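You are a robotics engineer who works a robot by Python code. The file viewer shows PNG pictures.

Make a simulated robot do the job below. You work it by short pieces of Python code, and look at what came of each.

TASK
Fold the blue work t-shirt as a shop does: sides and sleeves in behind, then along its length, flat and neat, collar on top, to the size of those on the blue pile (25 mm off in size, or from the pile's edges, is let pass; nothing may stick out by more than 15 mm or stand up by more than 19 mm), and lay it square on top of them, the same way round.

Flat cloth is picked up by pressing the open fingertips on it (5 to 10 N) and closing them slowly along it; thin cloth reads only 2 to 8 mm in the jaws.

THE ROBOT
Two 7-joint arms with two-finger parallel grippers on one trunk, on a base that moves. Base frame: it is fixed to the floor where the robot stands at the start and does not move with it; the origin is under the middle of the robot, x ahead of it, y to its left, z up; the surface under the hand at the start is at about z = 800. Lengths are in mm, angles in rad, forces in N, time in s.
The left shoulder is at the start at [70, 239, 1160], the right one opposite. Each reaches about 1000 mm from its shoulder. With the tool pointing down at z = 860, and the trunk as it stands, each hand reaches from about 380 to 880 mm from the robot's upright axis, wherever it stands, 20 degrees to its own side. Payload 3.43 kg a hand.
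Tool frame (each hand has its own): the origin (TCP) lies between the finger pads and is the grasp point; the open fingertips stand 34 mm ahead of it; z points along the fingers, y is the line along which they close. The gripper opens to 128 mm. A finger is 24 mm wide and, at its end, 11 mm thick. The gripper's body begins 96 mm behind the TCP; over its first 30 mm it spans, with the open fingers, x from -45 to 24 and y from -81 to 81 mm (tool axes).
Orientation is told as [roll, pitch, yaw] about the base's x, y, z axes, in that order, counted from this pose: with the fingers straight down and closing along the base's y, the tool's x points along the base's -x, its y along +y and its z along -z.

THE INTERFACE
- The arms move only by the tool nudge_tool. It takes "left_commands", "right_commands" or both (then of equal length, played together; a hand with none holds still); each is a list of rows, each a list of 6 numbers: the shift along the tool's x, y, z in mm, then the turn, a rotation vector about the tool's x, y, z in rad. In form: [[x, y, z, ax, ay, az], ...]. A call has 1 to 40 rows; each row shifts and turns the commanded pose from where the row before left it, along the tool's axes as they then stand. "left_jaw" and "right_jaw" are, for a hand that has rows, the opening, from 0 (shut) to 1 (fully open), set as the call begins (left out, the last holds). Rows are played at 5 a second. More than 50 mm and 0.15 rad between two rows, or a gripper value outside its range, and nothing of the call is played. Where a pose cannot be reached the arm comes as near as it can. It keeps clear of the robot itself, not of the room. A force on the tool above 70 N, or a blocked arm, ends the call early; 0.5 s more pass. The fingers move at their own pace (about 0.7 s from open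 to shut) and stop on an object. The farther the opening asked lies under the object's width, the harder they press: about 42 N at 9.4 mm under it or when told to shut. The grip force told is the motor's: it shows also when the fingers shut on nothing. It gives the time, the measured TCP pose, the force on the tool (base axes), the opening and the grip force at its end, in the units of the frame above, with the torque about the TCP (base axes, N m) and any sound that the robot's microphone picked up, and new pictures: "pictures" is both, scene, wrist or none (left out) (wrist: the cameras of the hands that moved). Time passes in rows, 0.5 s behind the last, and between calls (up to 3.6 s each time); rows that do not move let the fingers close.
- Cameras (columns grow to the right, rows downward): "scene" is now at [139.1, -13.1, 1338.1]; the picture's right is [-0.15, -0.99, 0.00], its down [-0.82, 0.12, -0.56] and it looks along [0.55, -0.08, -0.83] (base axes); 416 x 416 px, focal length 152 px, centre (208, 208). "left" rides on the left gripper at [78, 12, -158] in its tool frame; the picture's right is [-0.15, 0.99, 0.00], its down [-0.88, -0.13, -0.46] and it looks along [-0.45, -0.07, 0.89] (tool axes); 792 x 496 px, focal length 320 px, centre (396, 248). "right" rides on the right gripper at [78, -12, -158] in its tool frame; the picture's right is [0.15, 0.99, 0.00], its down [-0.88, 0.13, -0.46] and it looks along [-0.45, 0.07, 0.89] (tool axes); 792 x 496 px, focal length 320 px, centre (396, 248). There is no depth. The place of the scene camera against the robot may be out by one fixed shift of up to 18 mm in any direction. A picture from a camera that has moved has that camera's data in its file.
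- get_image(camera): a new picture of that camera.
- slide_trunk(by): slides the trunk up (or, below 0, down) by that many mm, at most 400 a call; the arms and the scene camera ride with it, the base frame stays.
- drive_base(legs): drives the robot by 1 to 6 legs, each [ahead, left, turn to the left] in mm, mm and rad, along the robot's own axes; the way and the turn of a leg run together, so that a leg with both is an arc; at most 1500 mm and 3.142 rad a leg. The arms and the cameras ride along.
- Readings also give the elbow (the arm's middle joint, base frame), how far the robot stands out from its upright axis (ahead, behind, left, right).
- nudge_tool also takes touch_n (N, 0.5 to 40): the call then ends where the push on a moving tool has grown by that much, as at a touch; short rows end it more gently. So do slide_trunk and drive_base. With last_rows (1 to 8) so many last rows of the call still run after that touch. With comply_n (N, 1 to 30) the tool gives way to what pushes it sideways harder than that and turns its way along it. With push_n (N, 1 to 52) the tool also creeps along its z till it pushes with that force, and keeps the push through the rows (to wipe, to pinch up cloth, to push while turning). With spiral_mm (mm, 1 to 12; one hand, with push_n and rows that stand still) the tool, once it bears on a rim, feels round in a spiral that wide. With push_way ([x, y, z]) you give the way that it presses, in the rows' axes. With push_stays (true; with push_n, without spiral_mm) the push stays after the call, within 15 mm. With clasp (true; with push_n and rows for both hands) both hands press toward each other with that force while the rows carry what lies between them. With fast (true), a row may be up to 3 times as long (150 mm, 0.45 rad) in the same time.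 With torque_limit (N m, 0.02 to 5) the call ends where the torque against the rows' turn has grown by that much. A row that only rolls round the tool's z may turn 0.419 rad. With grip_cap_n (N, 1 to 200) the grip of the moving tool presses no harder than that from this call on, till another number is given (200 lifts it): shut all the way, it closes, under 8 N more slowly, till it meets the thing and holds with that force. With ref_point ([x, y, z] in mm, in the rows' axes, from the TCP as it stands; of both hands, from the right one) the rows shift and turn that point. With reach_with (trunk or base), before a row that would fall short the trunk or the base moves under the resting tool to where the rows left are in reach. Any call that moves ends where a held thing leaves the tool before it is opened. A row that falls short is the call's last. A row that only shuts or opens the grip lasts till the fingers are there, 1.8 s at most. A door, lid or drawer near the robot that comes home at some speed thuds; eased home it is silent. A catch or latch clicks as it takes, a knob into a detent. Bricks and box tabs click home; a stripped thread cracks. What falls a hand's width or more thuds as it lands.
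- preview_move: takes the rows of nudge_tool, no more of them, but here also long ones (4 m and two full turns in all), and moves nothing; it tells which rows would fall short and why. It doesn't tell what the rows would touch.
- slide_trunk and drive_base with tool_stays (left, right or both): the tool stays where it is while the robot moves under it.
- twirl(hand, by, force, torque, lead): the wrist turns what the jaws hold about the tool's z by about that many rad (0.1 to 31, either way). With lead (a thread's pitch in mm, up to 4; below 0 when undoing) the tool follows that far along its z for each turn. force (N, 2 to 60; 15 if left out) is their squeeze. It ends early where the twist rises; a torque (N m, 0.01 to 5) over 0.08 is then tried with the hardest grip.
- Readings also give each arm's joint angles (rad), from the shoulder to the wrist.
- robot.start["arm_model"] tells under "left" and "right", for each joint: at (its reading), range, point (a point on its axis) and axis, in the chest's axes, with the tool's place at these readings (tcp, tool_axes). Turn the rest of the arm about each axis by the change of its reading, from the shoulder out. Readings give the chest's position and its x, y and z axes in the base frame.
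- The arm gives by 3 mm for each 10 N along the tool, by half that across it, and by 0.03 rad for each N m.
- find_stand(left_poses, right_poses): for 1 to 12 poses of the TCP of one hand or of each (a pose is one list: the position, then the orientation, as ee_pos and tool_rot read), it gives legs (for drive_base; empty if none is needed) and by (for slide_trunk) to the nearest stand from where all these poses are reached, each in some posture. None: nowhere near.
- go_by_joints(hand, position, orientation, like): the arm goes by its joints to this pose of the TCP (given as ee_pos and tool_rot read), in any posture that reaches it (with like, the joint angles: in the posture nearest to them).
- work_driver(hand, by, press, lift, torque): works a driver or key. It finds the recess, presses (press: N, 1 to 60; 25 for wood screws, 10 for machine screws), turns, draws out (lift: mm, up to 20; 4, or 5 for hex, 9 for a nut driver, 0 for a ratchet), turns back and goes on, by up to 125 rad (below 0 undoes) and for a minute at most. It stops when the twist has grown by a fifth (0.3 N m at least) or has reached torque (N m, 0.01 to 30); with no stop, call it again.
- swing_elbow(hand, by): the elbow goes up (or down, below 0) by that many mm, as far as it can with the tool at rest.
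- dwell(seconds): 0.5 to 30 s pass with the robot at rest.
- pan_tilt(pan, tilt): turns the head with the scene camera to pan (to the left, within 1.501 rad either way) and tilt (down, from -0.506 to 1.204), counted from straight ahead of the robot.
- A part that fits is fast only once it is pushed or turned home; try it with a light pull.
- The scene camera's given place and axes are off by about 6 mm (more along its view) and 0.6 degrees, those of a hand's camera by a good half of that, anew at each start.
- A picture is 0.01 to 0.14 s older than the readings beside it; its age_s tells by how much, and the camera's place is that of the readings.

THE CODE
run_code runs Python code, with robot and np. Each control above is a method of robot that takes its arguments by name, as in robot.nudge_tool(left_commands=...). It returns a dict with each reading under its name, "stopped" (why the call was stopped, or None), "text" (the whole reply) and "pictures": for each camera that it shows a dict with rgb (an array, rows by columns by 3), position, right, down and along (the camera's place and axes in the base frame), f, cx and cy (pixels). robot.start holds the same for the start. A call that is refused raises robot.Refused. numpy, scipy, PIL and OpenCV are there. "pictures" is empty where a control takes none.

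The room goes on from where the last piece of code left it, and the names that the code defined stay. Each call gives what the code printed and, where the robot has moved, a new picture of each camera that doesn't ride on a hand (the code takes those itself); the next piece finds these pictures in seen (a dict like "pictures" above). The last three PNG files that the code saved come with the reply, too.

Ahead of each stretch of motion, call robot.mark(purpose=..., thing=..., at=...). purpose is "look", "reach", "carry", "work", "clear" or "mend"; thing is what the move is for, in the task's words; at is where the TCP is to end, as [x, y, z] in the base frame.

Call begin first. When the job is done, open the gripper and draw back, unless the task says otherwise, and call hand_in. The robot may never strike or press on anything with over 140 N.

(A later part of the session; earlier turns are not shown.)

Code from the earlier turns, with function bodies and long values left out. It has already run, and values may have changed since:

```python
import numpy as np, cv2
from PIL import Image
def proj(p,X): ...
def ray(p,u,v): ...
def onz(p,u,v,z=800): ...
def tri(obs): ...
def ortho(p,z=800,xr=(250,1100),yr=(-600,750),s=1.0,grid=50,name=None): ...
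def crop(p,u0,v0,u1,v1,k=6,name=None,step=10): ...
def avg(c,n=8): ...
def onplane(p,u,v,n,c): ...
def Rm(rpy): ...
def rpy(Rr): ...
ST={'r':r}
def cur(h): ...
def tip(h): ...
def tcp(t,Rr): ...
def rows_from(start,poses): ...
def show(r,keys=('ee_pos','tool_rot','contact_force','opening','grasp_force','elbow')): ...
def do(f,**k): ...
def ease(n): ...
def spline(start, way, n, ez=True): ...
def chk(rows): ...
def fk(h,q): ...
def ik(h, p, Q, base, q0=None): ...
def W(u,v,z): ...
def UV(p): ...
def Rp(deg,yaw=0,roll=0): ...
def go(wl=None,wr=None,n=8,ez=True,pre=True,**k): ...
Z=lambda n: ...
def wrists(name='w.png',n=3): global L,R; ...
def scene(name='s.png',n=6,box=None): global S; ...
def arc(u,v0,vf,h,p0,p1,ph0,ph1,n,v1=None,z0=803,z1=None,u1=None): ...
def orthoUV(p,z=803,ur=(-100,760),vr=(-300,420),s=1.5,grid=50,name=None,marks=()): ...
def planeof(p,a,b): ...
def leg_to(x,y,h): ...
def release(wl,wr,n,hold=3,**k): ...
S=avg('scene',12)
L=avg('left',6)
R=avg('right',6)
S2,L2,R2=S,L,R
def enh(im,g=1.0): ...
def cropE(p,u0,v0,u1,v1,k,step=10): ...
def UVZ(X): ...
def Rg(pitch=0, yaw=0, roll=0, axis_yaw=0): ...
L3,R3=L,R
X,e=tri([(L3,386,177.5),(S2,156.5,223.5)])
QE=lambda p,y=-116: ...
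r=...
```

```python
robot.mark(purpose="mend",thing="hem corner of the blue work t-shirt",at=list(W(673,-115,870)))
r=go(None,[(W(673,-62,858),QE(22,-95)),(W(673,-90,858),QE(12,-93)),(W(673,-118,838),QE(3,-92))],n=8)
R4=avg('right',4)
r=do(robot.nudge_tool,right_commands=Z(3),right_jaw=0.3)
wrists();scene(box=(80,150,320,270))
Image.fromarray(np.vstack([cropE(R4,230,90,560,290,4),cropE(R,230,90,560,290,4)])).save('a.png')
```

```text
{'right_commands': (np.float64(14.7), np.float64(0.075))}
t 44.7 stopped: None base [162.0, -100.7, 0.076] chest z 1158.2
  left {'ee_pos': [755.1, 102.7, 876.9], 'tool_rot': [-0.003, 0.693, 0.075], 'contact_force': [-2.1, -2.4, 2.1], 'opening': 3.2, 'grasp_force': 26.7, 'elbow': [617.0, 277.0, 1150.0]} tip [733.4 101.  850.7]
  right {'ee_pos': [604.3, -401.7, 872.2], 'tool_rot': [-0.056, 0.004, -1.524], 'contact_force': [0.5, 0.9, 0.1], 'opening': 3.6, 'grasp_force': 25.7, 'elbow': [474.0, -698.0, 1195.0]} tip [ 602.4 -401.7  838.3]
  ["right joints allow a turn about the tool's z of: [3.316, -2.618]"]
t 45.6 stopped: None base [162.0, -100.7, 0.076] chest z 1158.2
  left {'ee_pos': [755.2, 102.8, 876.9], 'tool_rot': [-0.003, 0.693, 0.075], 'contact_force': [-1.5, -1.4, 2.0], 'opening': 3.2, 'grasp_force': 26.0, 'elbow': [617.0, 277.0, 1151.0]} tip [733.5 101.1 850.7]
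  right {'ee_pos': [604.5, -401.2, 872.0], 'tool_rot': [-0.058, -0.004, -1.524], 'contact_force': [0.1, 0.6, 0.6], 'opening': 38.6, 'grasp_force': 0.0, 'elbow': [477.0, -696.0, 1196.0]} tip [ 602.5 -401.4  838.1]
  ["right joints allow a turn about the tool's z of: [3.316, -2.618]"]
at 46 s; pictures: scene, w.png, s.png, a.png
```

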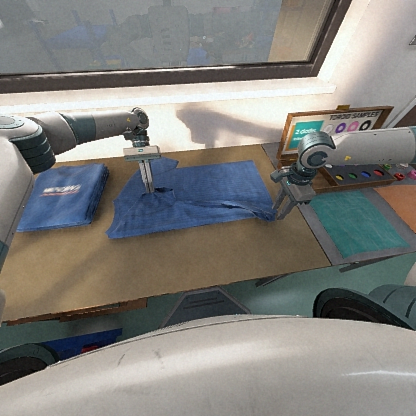

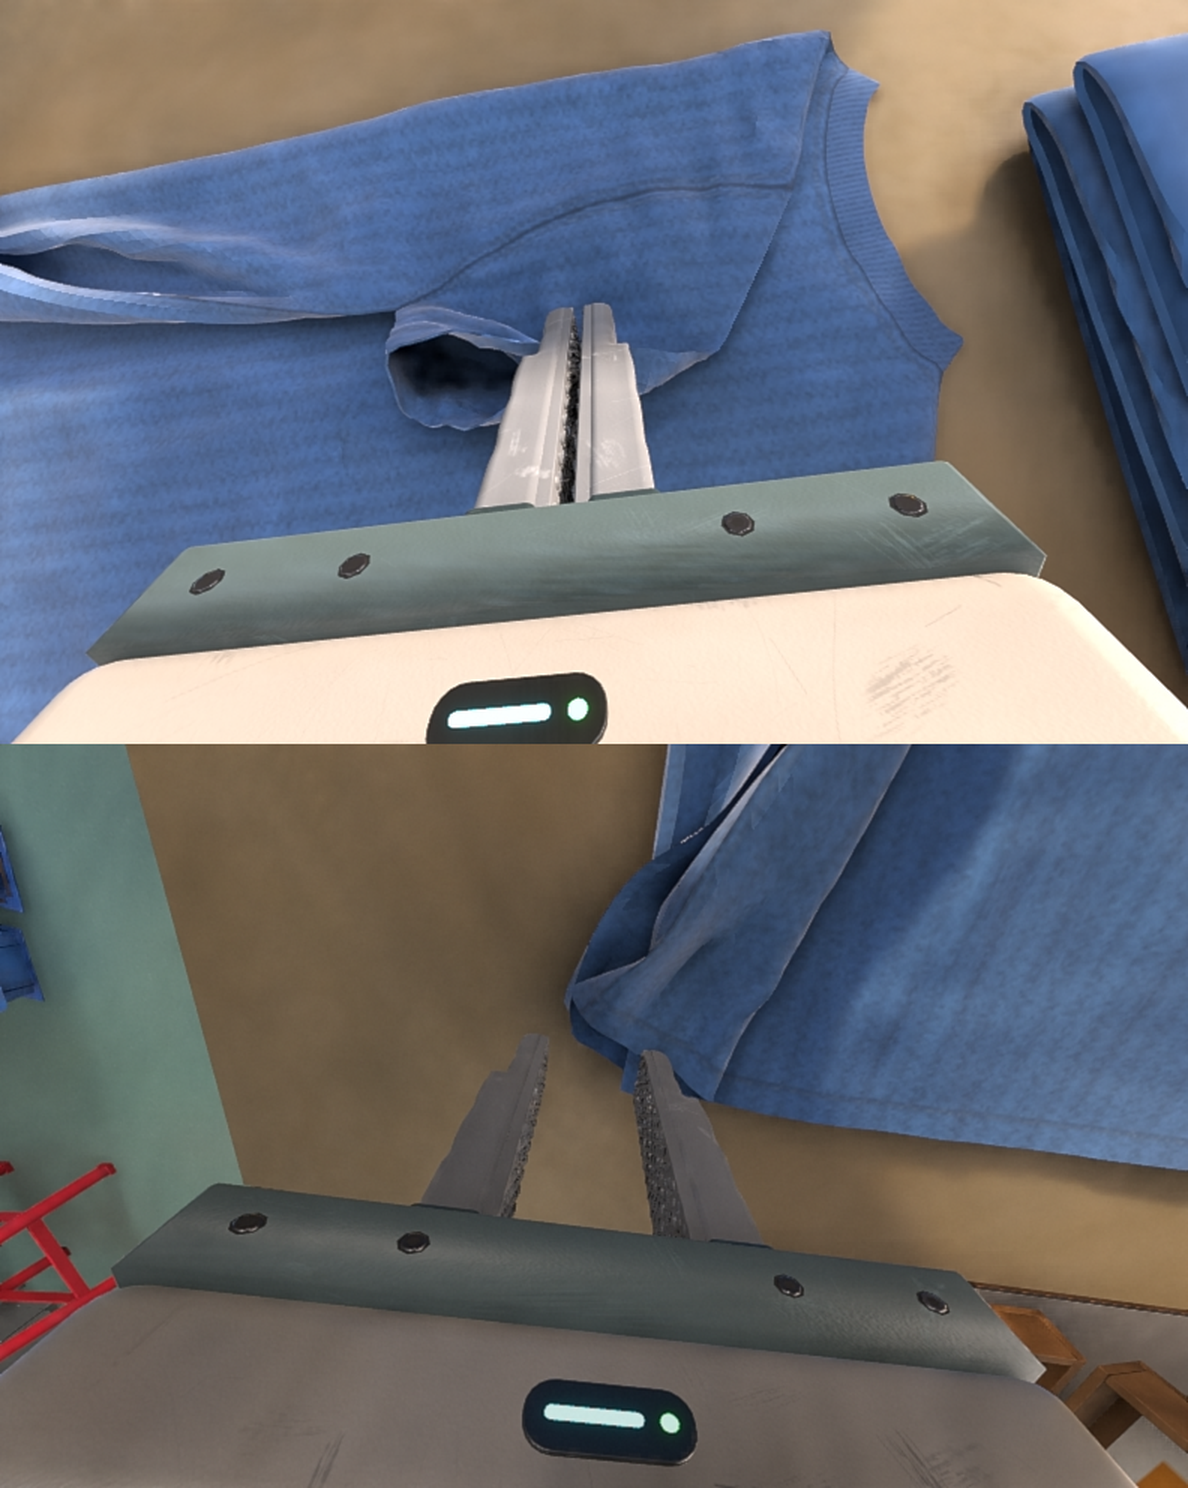

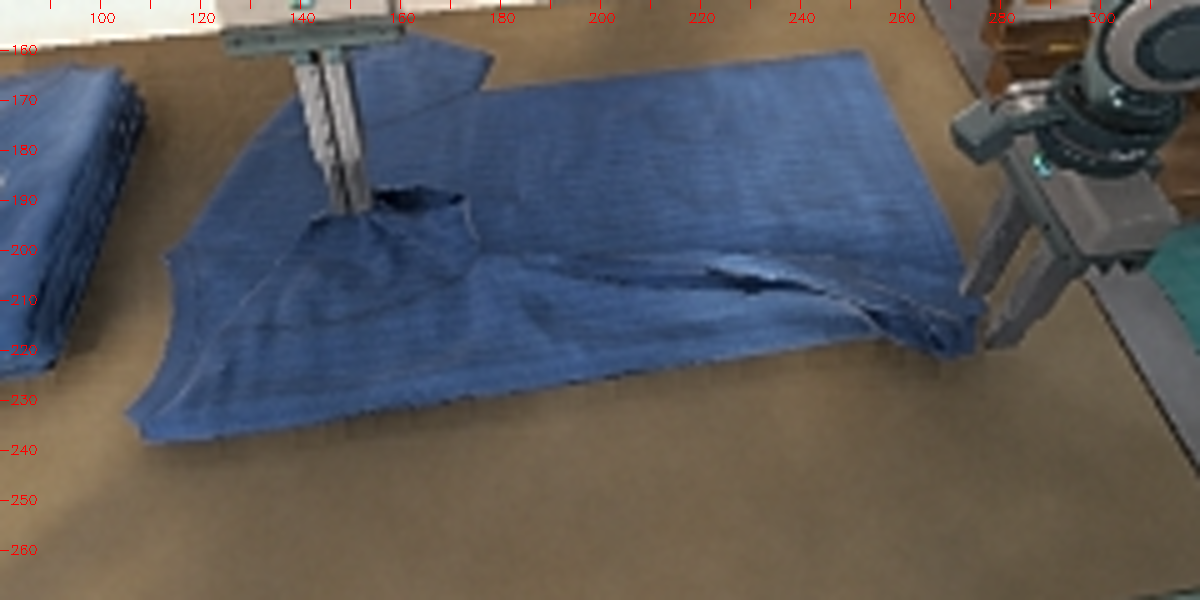

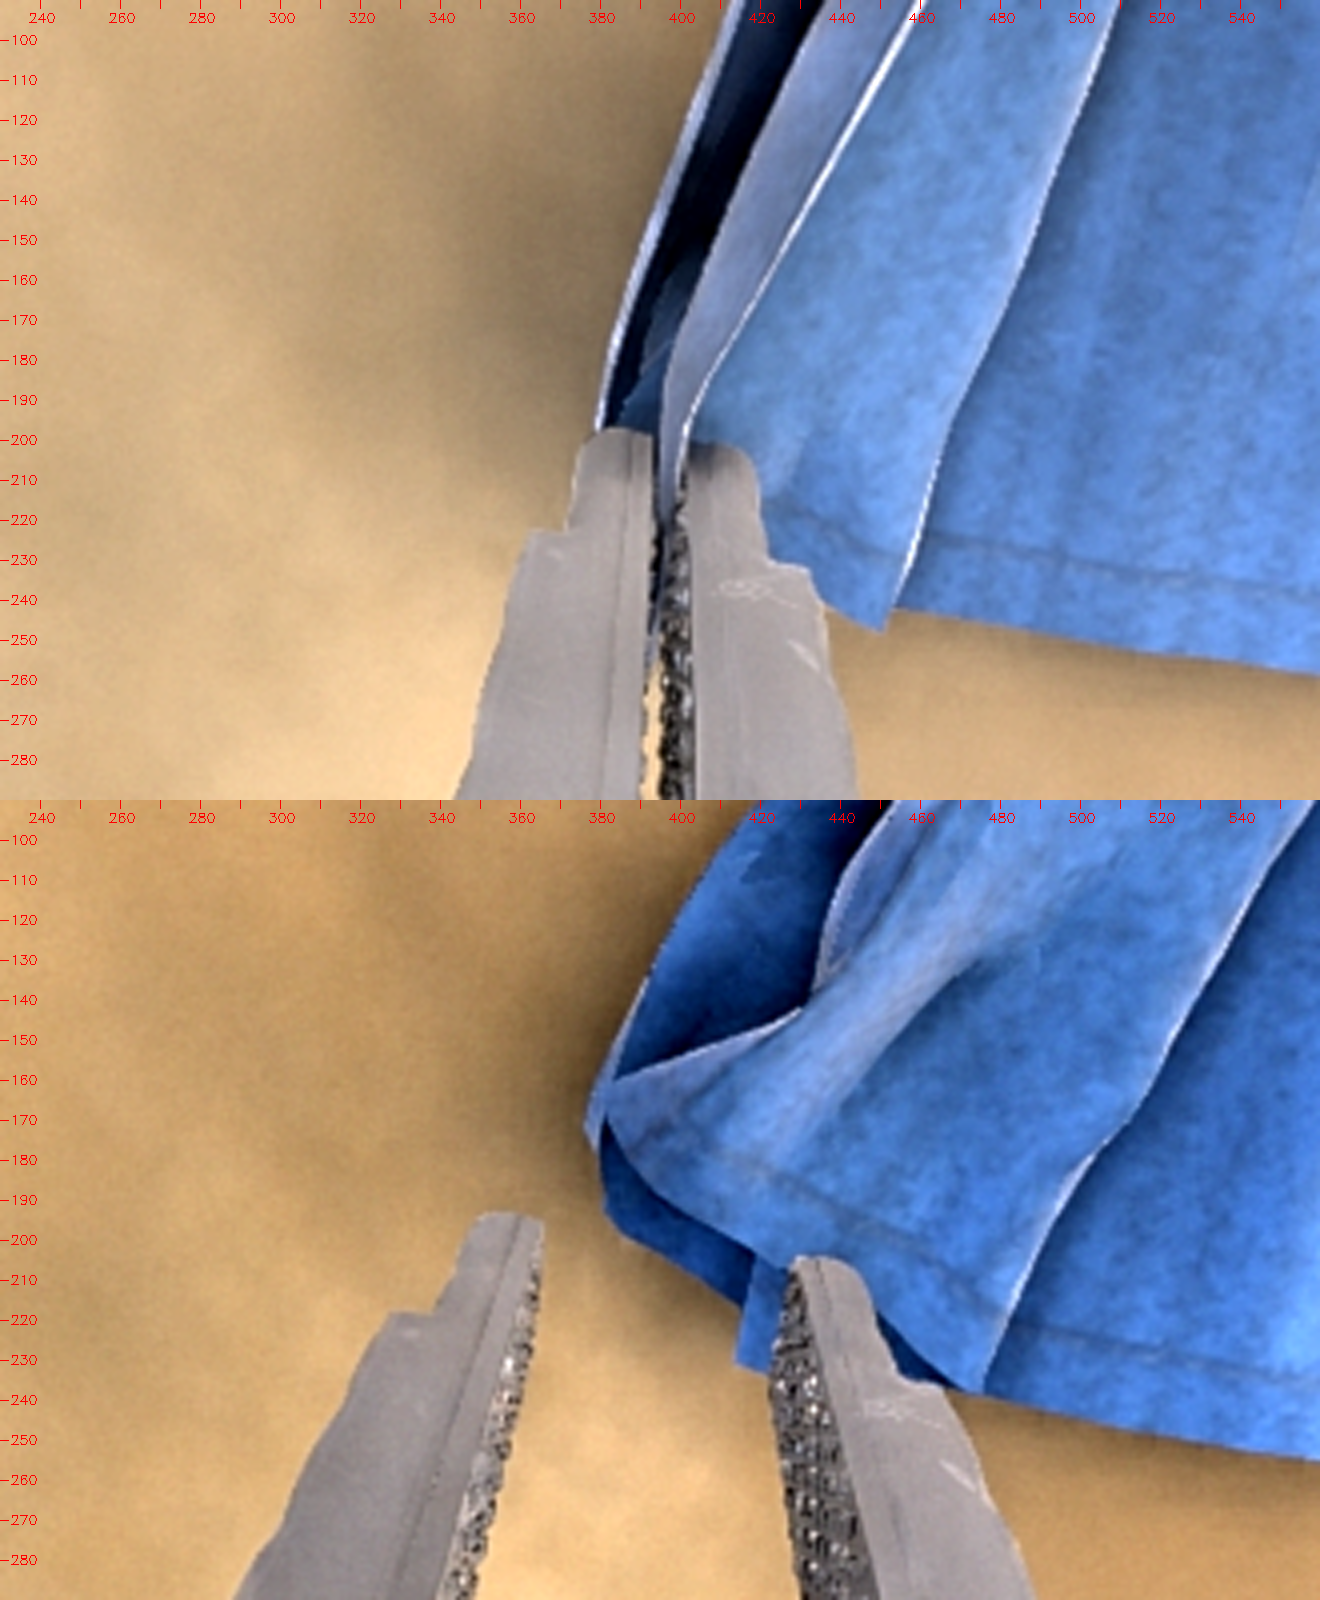

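```python
R5=avg('right',8);S5=avg('scene',12);L5=avg('left',4)
Image.fromarray(np.hstack([orthoUV(R5,z=815,ur=(500,740),vr=(-170,30),s=3.2,grid=20),orthoUV(S5,z=815,ur=(500,740),vr=(-170,30),s=3.2,grid=20)])).save('a.png')
Image.fromarray(cropE(R5,360,0,620,250,5)).save('b.png')
Image.fromarray(np.vstack([orthoUV(L5,z=806,vr=(-200,120),s=1.7),orthoUV(S5,z=806,vr=(-200,300),s=1.7)])).save('c.png')
for z in (805,815,825): print(z,[UVZ(onz(R5,*p,z)) for p in [(382,161),(377,172),(434,135),(414,231),(475,238),(385,198)]])
```

```text
805 [array([ 642.8, -132. ,  805. ]), array([ 650.9, -134.8,  805. ]), array([621.5, -99.3, 805. ]), array([ 692.2, -102.6,  805. ]), array([691.4, -55.8, 805. ]), array([ 669.1, -127.3,  805. ])]
815 [array([ 640.7, -131.3,  815. ]), array([ 648.4, -133.9,  815. ]), array([ 620.3, -100. ,  815. ]), array([ 687.8, -103.2,  815. ]), array([687.1, -58.4, 815. ]), array([ 665.8, -126.7,  815. ])]
825 [array([ 638.5, -130.5,  825. ]), array([ 645.8, -133. ,  825. ]), array([ 619. , -100.7,  825. ]), array([ 683.5, -103.7,  825. ]), array([682.8, -61. , 825. ]), array([ 662.4, -126.2,  825. ])]
at 46 s; pictures: a.png, b.png, c.png
```

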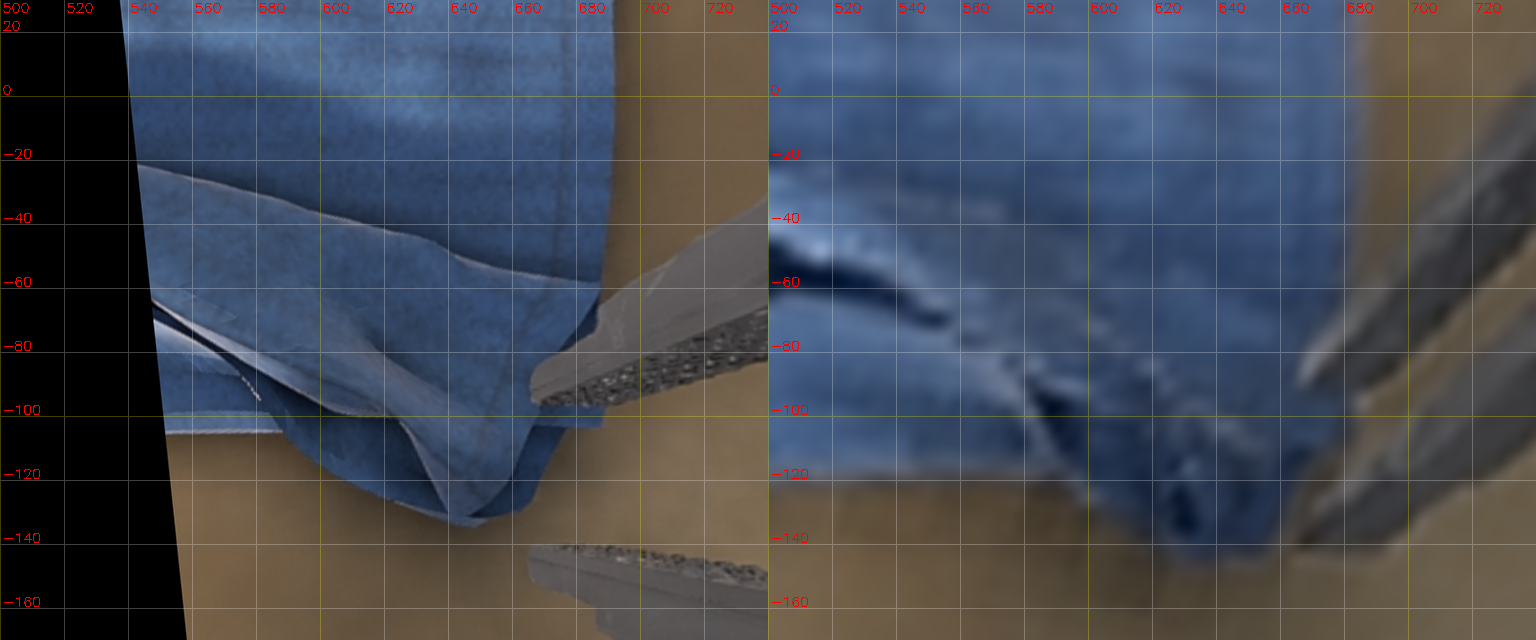

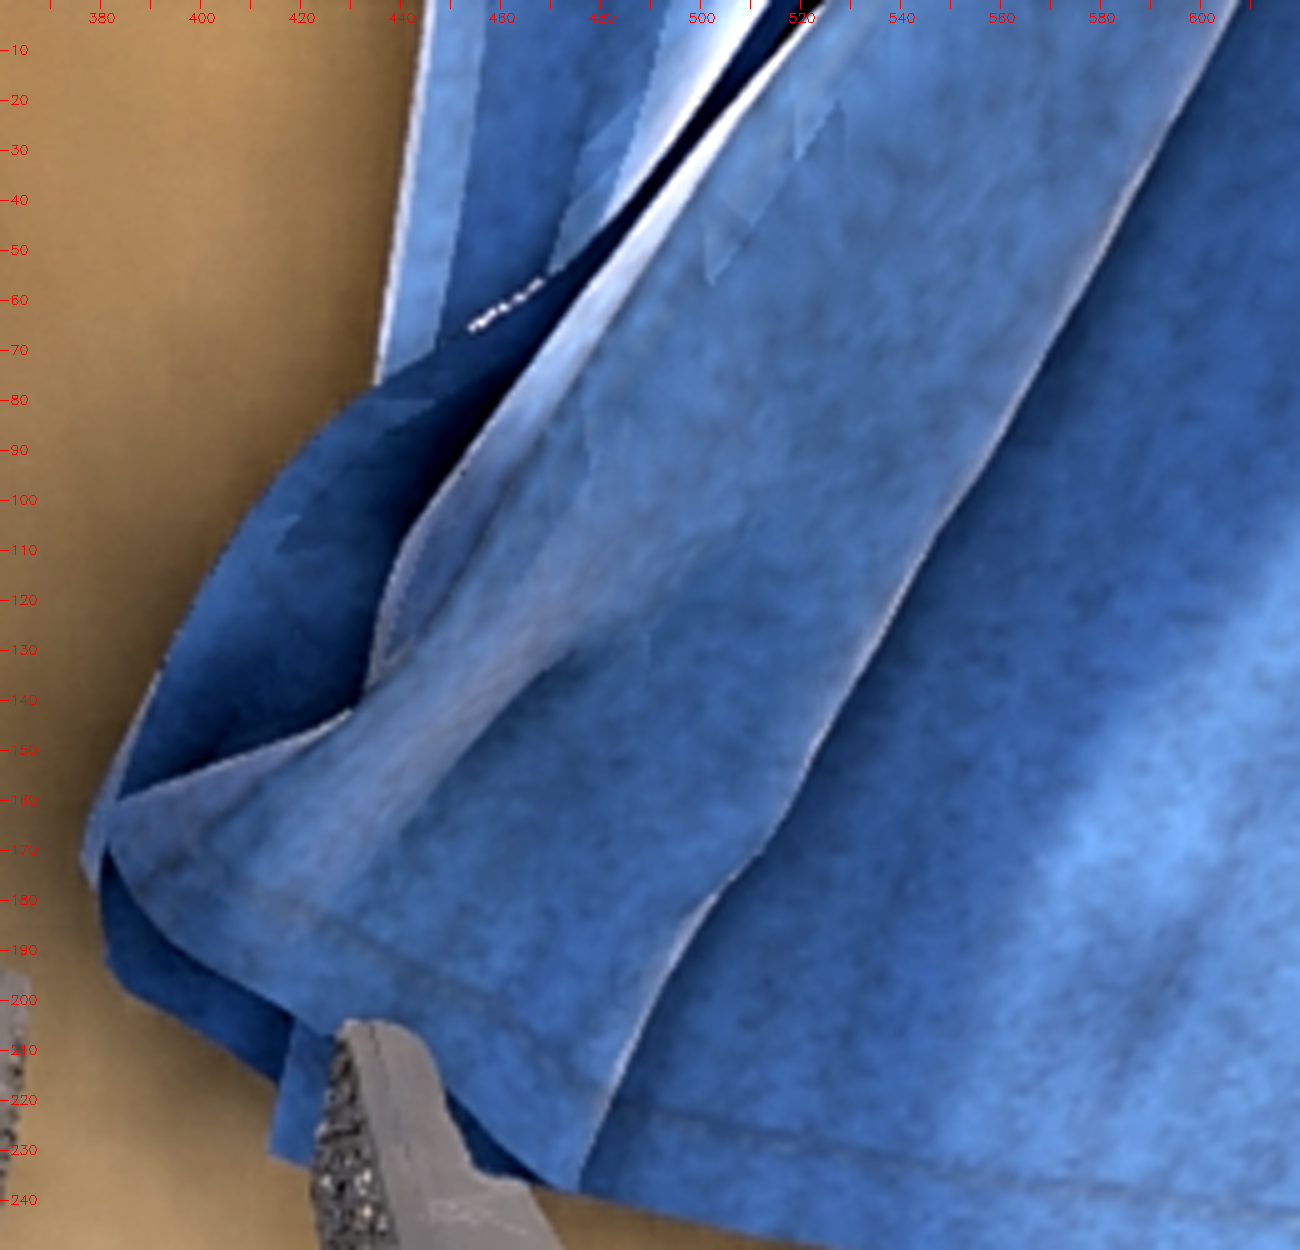

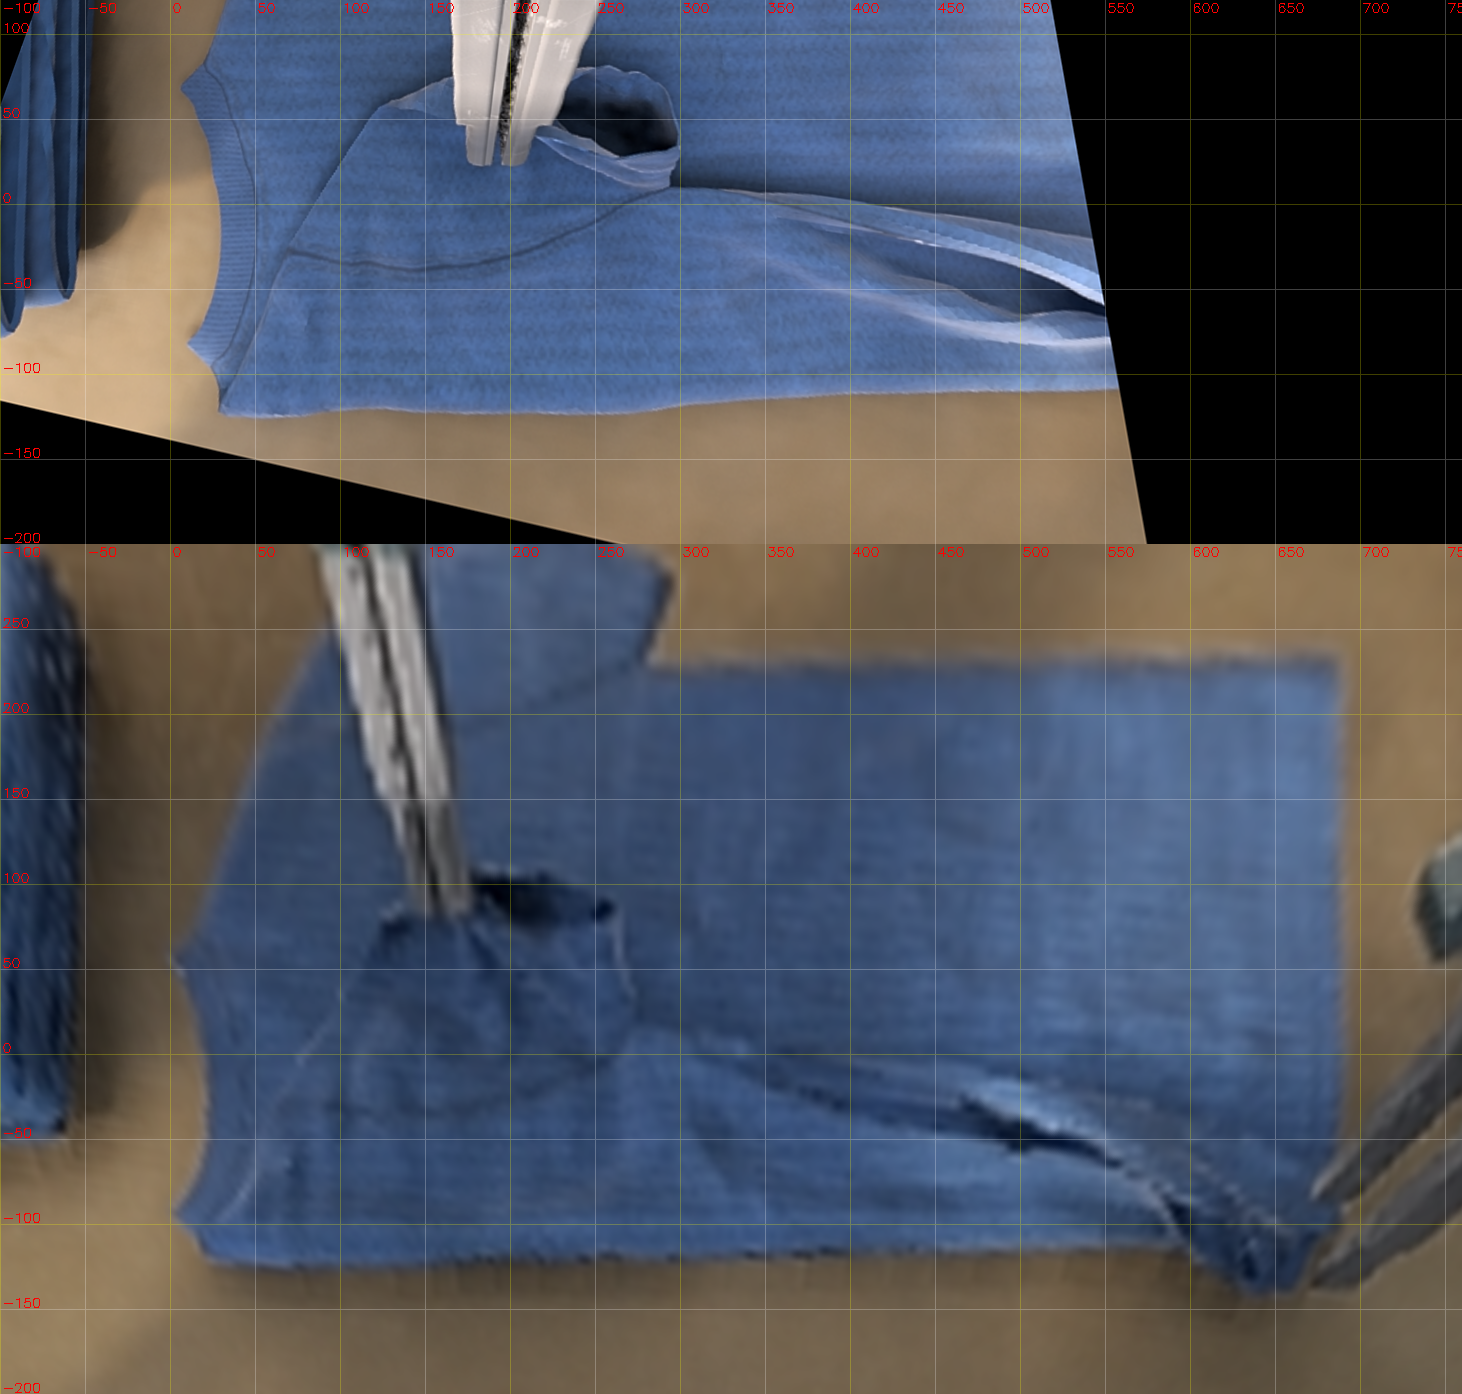

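```python
robot.mark(purpose="mend",thing="hem corner of the blue work t-shirt",at=list(W(640,-130,840)))
for pt in (-10,-7,-4,0):
    w=[(W(655,-124,845),QE(pt/2,-90)),(W(642,-126,835),QE(pt,-90)),(W(641,-126,811),QE(pt,-90))]
    t=robot.preview_move(right_commands=rows_from(cur('right'),spline(cur('right'),w,7)))['text'];print(pt,t)
    if 'every row' in t: break
r=go(None,w,n=7,right_jaw=0.29)
r=do(robot.nudge_tool,right_commands=Z(5),push_n=5)
R=avg('right',4);Image.fromarray(cropE(R,270,80,570,330,4)).save('a.png');print(UVZ(tip('right')))
```

```text
-10 right hand would fall short: row 5 (row 5: joint 4 at its end (1 is at the shoulder); short by 6.0 mm and 0.035 rad; the last pose is in reach with the trunk moved by 50.0 mm; with reach_with the robot looks for a place from which the rows are in reach)
-7 every row is in reach
{'right_commands': (np.float64(12.4), np.float64(0.049))}
t 47.6 stopped: None base [162.0, -100.7, 0.076] chest z 1158.5
  left {'ee_pos': [755.1, 102.8, 876.8], 'tool_rot': [-0.003, 0.693, 0.075], 'contact_force': [-1.7, -1.7, 2.0], 'opening': 3.2, 'grasp_force': 26.5, 'elbow': [617.0, 277.0, 1151.0]} tip [733.4 101.1 850.6]
  right {'ee_pos': [587.4, -370.9, 844.7], 'tool_rot': [0.126, 0.002, -1.492], 'contact_force': [0.3, 0.8, 0.5], 'opening': 38.6, 'grasp_force': 0.0, 'elbow': [488.0, -690.0, 1180.0]} tip [ 591.7 -370.5  811. ]
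  ["right joints allow a turn about the tool's z of: [3.142, -2.967]"]
t 49.0 stopped: None base [162.0, -100.7, 0.076] chest z 1158.5
  left {'ee_pos': [755.1, 102.9, 876.9], 'tool_rot': [-0.003, 0.693, 0.075], 'contact_force': [-1.6, -1.4, 2.0], 'opening': 3.2, 'grasp_force': 26.4, 'elbow': [617.0, 277.0, 1151.0]} tip [733.4 101.2 850.7]
  right {'ee_pos': [587.7, -370.5, 838.5], 'tool_rot': [0.127, 0.003, -1.492], 'contact_force': [0.0, 0.5, 2.2], 'opening': 38.6, 'grasp_force': 0.0, 'elbow': [490.0, -689.0, 1176.0]} tip [ 592.  -370.1  804.8]
  ["right joints allow a turn about the tool's z of: [3.142, -2.967]"]
[ 641.2 -125.7  804.8]
at 49 s; pictures: scene, a.png
```

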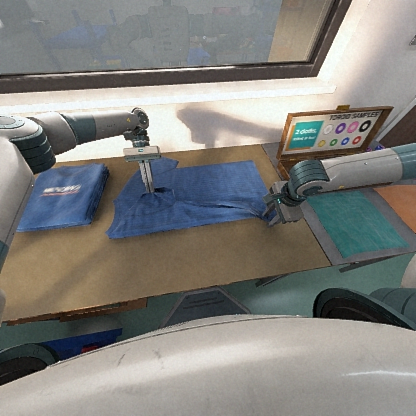

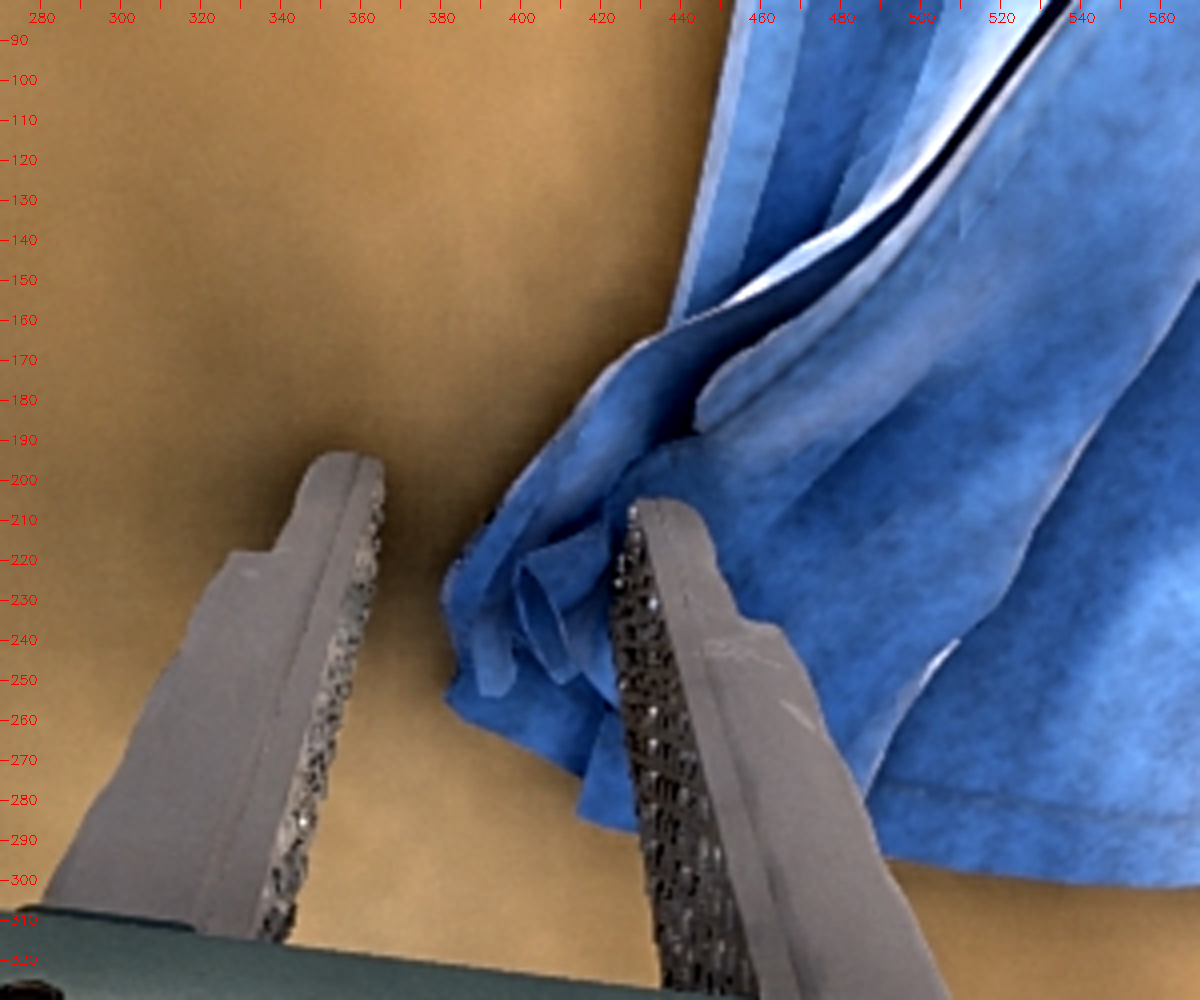

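```python
b=Z(7)
for i in range(3): b[i][1]=2.0
r=do(robot.nudge_tool,right_commands=b,push_n=4,right_jaw=0,grip_cap_n=30)
R=avg('right',4);Image.fromarray(cropE(R,270,80,570,330,4)).save('a.png');print(UVZ(tip('right')))
if r['right_opening']>1.5:
    robot.mark(purpose="mend",thing="near side and sleeve of the blue work t-shirt",at=list(W(185,-135,1000)))
    r=go([(W(183,20,895),Rg(30)),(W(184,-50,952),Rg(18)),(W(185,-135,968),Rg(5))],[(W(648,-124,835),QE(-3,-90)),(W(660,-126,875),QE(0,-90)),(W(668,-135,898),QE(2,-90))],n=13)
    wrists();scene(box=(80,130,320,280))
```

```text
t 51.0 stopped: None base [162.0, -100.7, 0.076] chest z 1158.5
  left {'ee_pos': [755.1, 102.9, 876.9], 'tool_rot': [-0.003, 0.693, 0.075], 'contact_force': [-1.7, -1.6, 1.9], 'opening': 3.2, 'grasp_force': 26.2, 'elbow': [618.0, 277.1, 1151.0]} tip [733.4 101.2 850.7]
  right {'ee_pos': [594.5, -369.9, 839.2], 'tool_rot': [0.129, 0.002, -1.492], 'contact_force': [0.1, 0.8, 4.1], 'opening': 4.2, 'grasp_force': 37.8, 'elbow': [492.0, -687.0, 1177.0]} tip [ 598.9 -369.5  805.5]
  ["right joints allow a turn about the tool's z of: [3.142, -2.967]"]
[ 641.1 -118.8  805.5]
{'left_commands': (np.float64(25.6), np.float64(0.057)), 'right_commands': (np.float64(9.9), np.float64(0.021))}
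t 54.0 stopped: None base [162.0, -100.7, 0.076] chest z 1158.5
  left {'ee_pos': [550.2, 84.7, 1002.5], 'tool_rot': [-0.004, 0.089, 0.078], 'contact_force': [-0.3, -0.3, -0.2], 'opening': 3.2, 'grasp_force': 26.7, 'elbow': [509.0, 414.0, 1307.0]} tip [547.2  84.3 968.6]
  right {'ee_pos': [585.9, -397.1, 930.7], 'tool_rot': [-0.037, -0.002, -1.489], 'contact_force': [0.6, 0.4, -0.6], 'opening': 4.2, 'grasp_force': 26.0, 'elbow': [460.0, -703.0, 1218.0]} tip [ 584.7 -397.3  896.7]
  ["left joints allow a turn about the tool's z of: [1.396, -4.887]", "right joints allow a turn about the tool's z of: [3.316, -2.618]"]
at 54 s; pictures: scene, a.png, w.png, s.png
```

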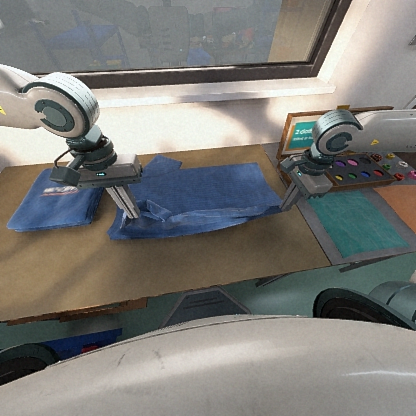

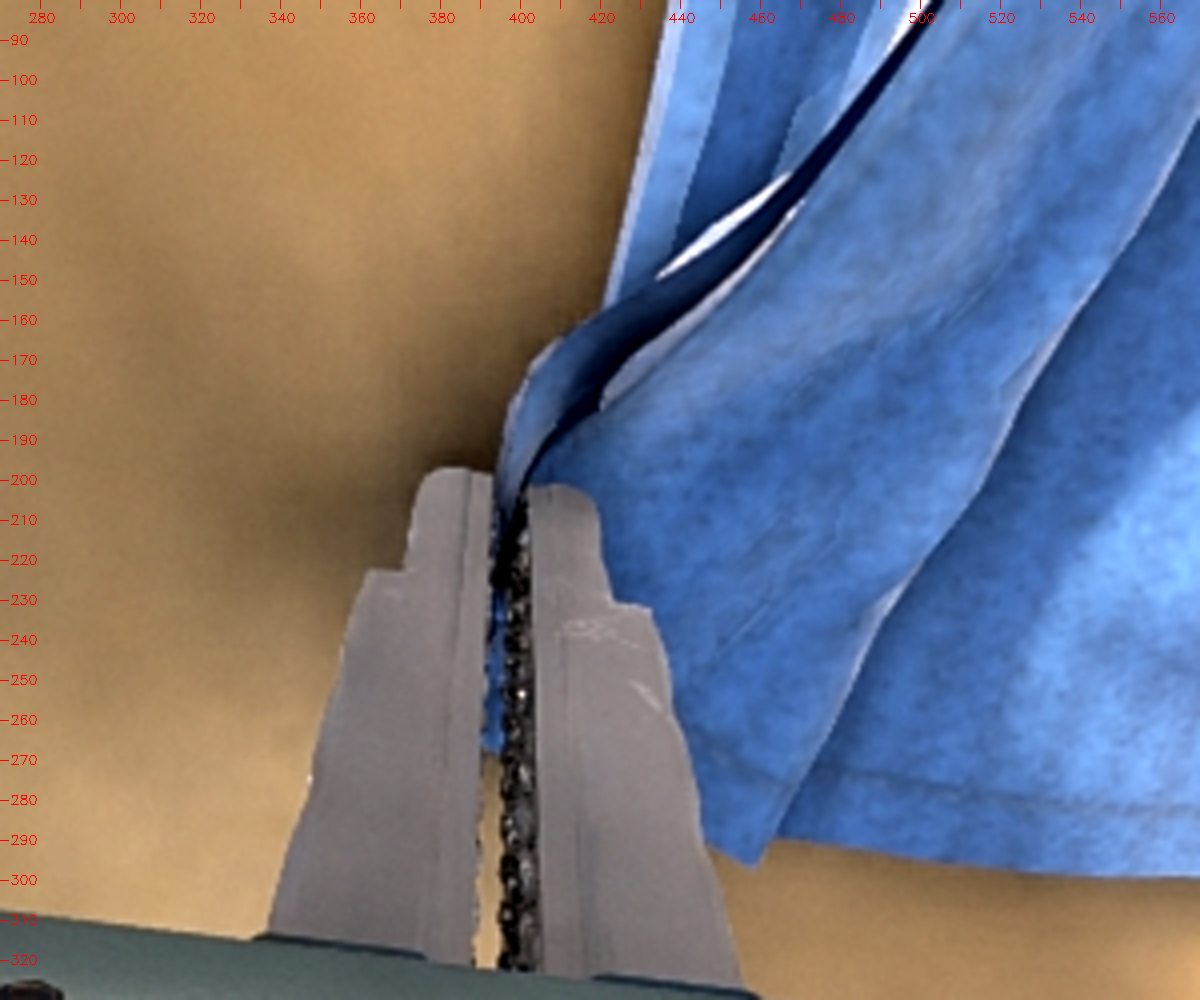

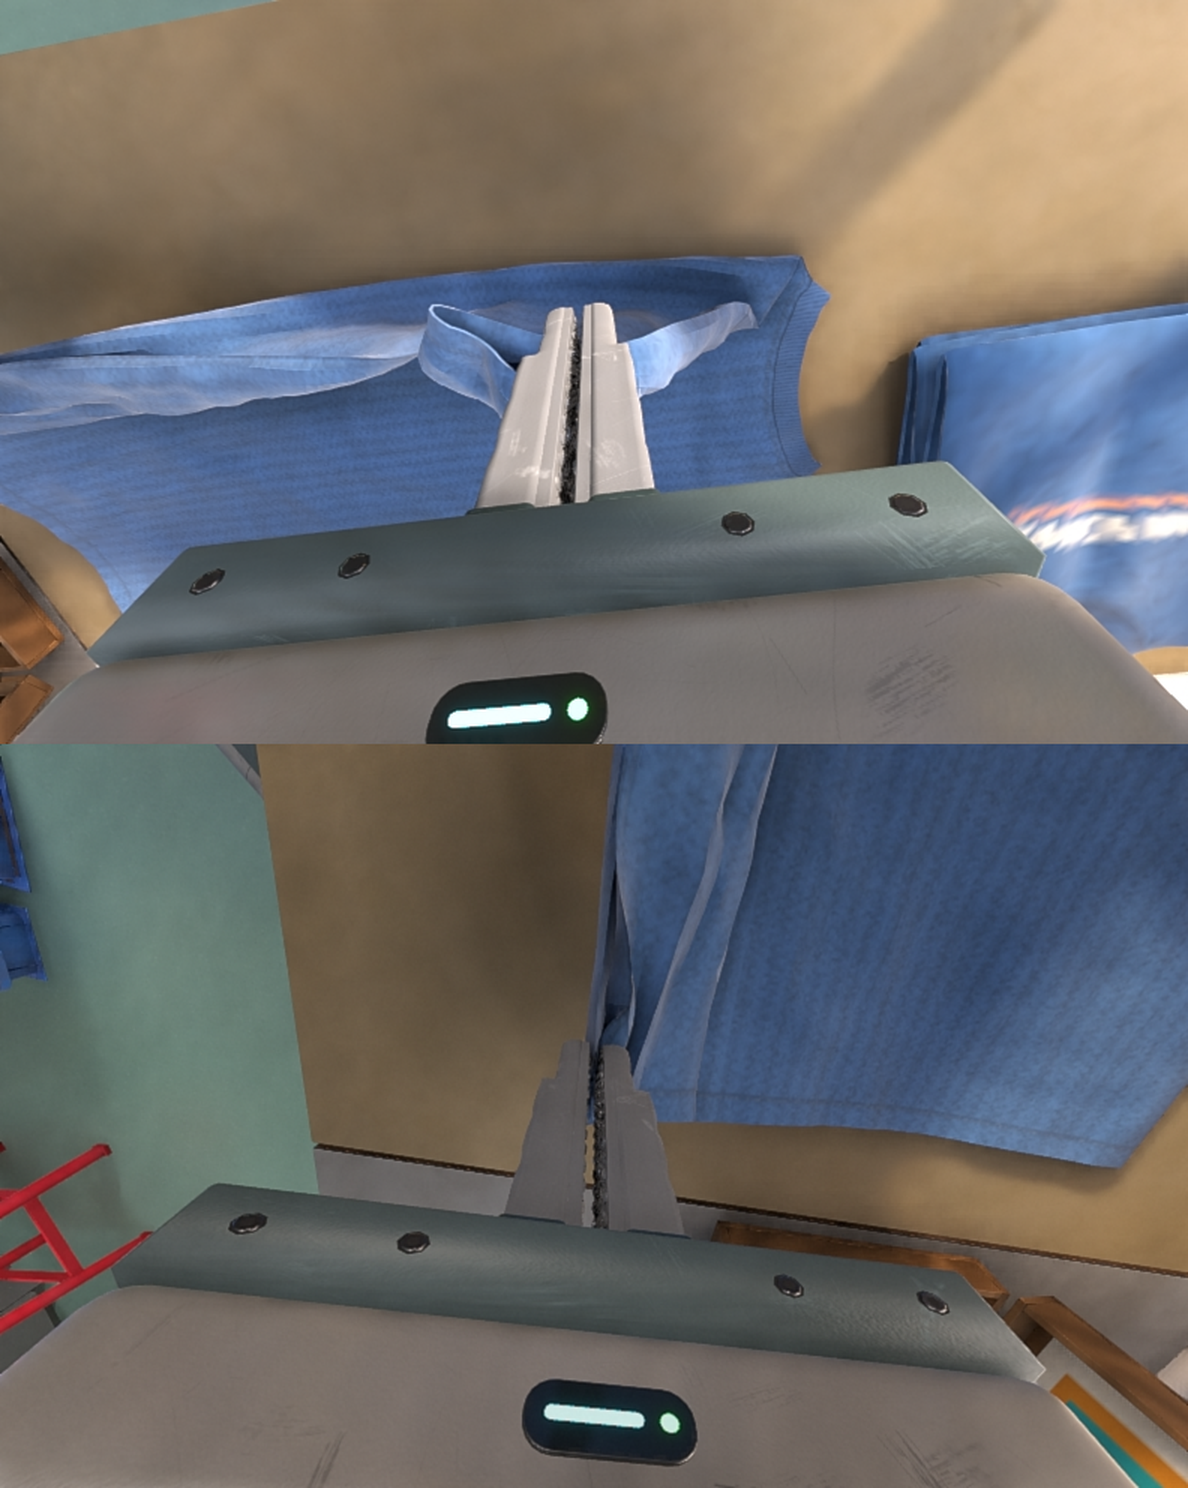

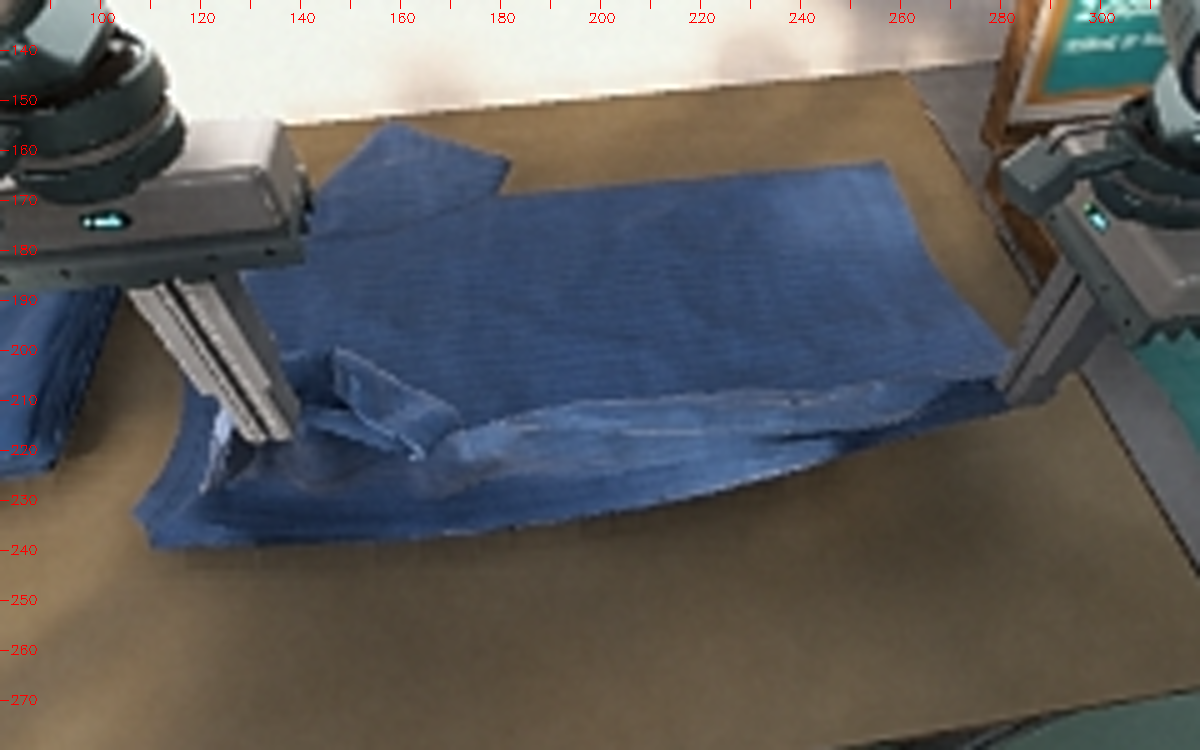

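```python
Image.fromarray(np.vstack([orthoUV(L,z=803,vr=(-220,120),s=1.5),orthoUV(R,z=803,vr=(-220,280),s=1.5)])).save('a.png')
orthoUV(S,z=803,name='b.png')
Image.fromarray(cropE(R,340,0,600,280,5)).save('c.png')
for cz in (1158,1260,1310):
  base=(162,-100.7,0.076,cz)
  for h,ws in(('left',[(W(185,-230,890),Rg(15)),(W(175,85,820),Rg(45)),(W(172,350,805),Rg(-25))]),
            ('right',[(W(668,-182,812),QE(0,-90)),(W(668,-250,808),QE(0,-90)),(W(675,-50,825),QE(35,-90)),(W(680,222,803),QE(0,-90)),(W(680,40,825),QE(-35,-90))])):
    q=ST['r'][h+'_joint angles'];o=[]
    for t,Q in ws:
        q,e,el=ik(h,tcp(t,Q),Q,base,q);o.append((round(e),el.round().tolist()))
    print(cz,h,o)
```

```text
1158 left [(13, [549.0, 403.0, 1244.0]), (0, [641.0, 198.0, 1111.0]), (0, [630.0, 262.0, 1169.0])]
1158 right [(20, [454.0, -713.0, 1172.0]), (68, [417.0, -730.0, 1153.0]), (0, [587.0, -604.0, 1149.0]), (0, [641.0, -517.0, 1149.0]), (0, [462.0, -706.0, 1116.0])]
1260 left [(0, [563.0, 398.0, 1263.0]), (10, [625.0, 137.0, 1125.0]), (0, [629.0, 242.0, 1186.0])]
1260 right [(0, [475.0, -700.0, 1228.0]), (29, [445.0, -715.0, 1213.0]), (0, [592.0, -587.0, 1187.0]), (0, [644.0, -496.0, 1185.0]), (0, [460.0, -694.0, 1152.0])]
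1310 left [(0, [564.0, 395.0, 1272.0]), (24, [616.0, 135.0, 1151.0]), (18, [618.0, 117.0, 1160.0])]
1310 right [(0, [486.0, -689.0, 1251.0]), (1, [457.0, -705.0, 1237.0]), (0, [590.0, -576.0, 1199.0]), (0, [642.0, -477.0, 1198.0]), (0, [450.0, -685.0, 1162.0])]
at 54 s; pictures: a.png, b.png, c.png
```

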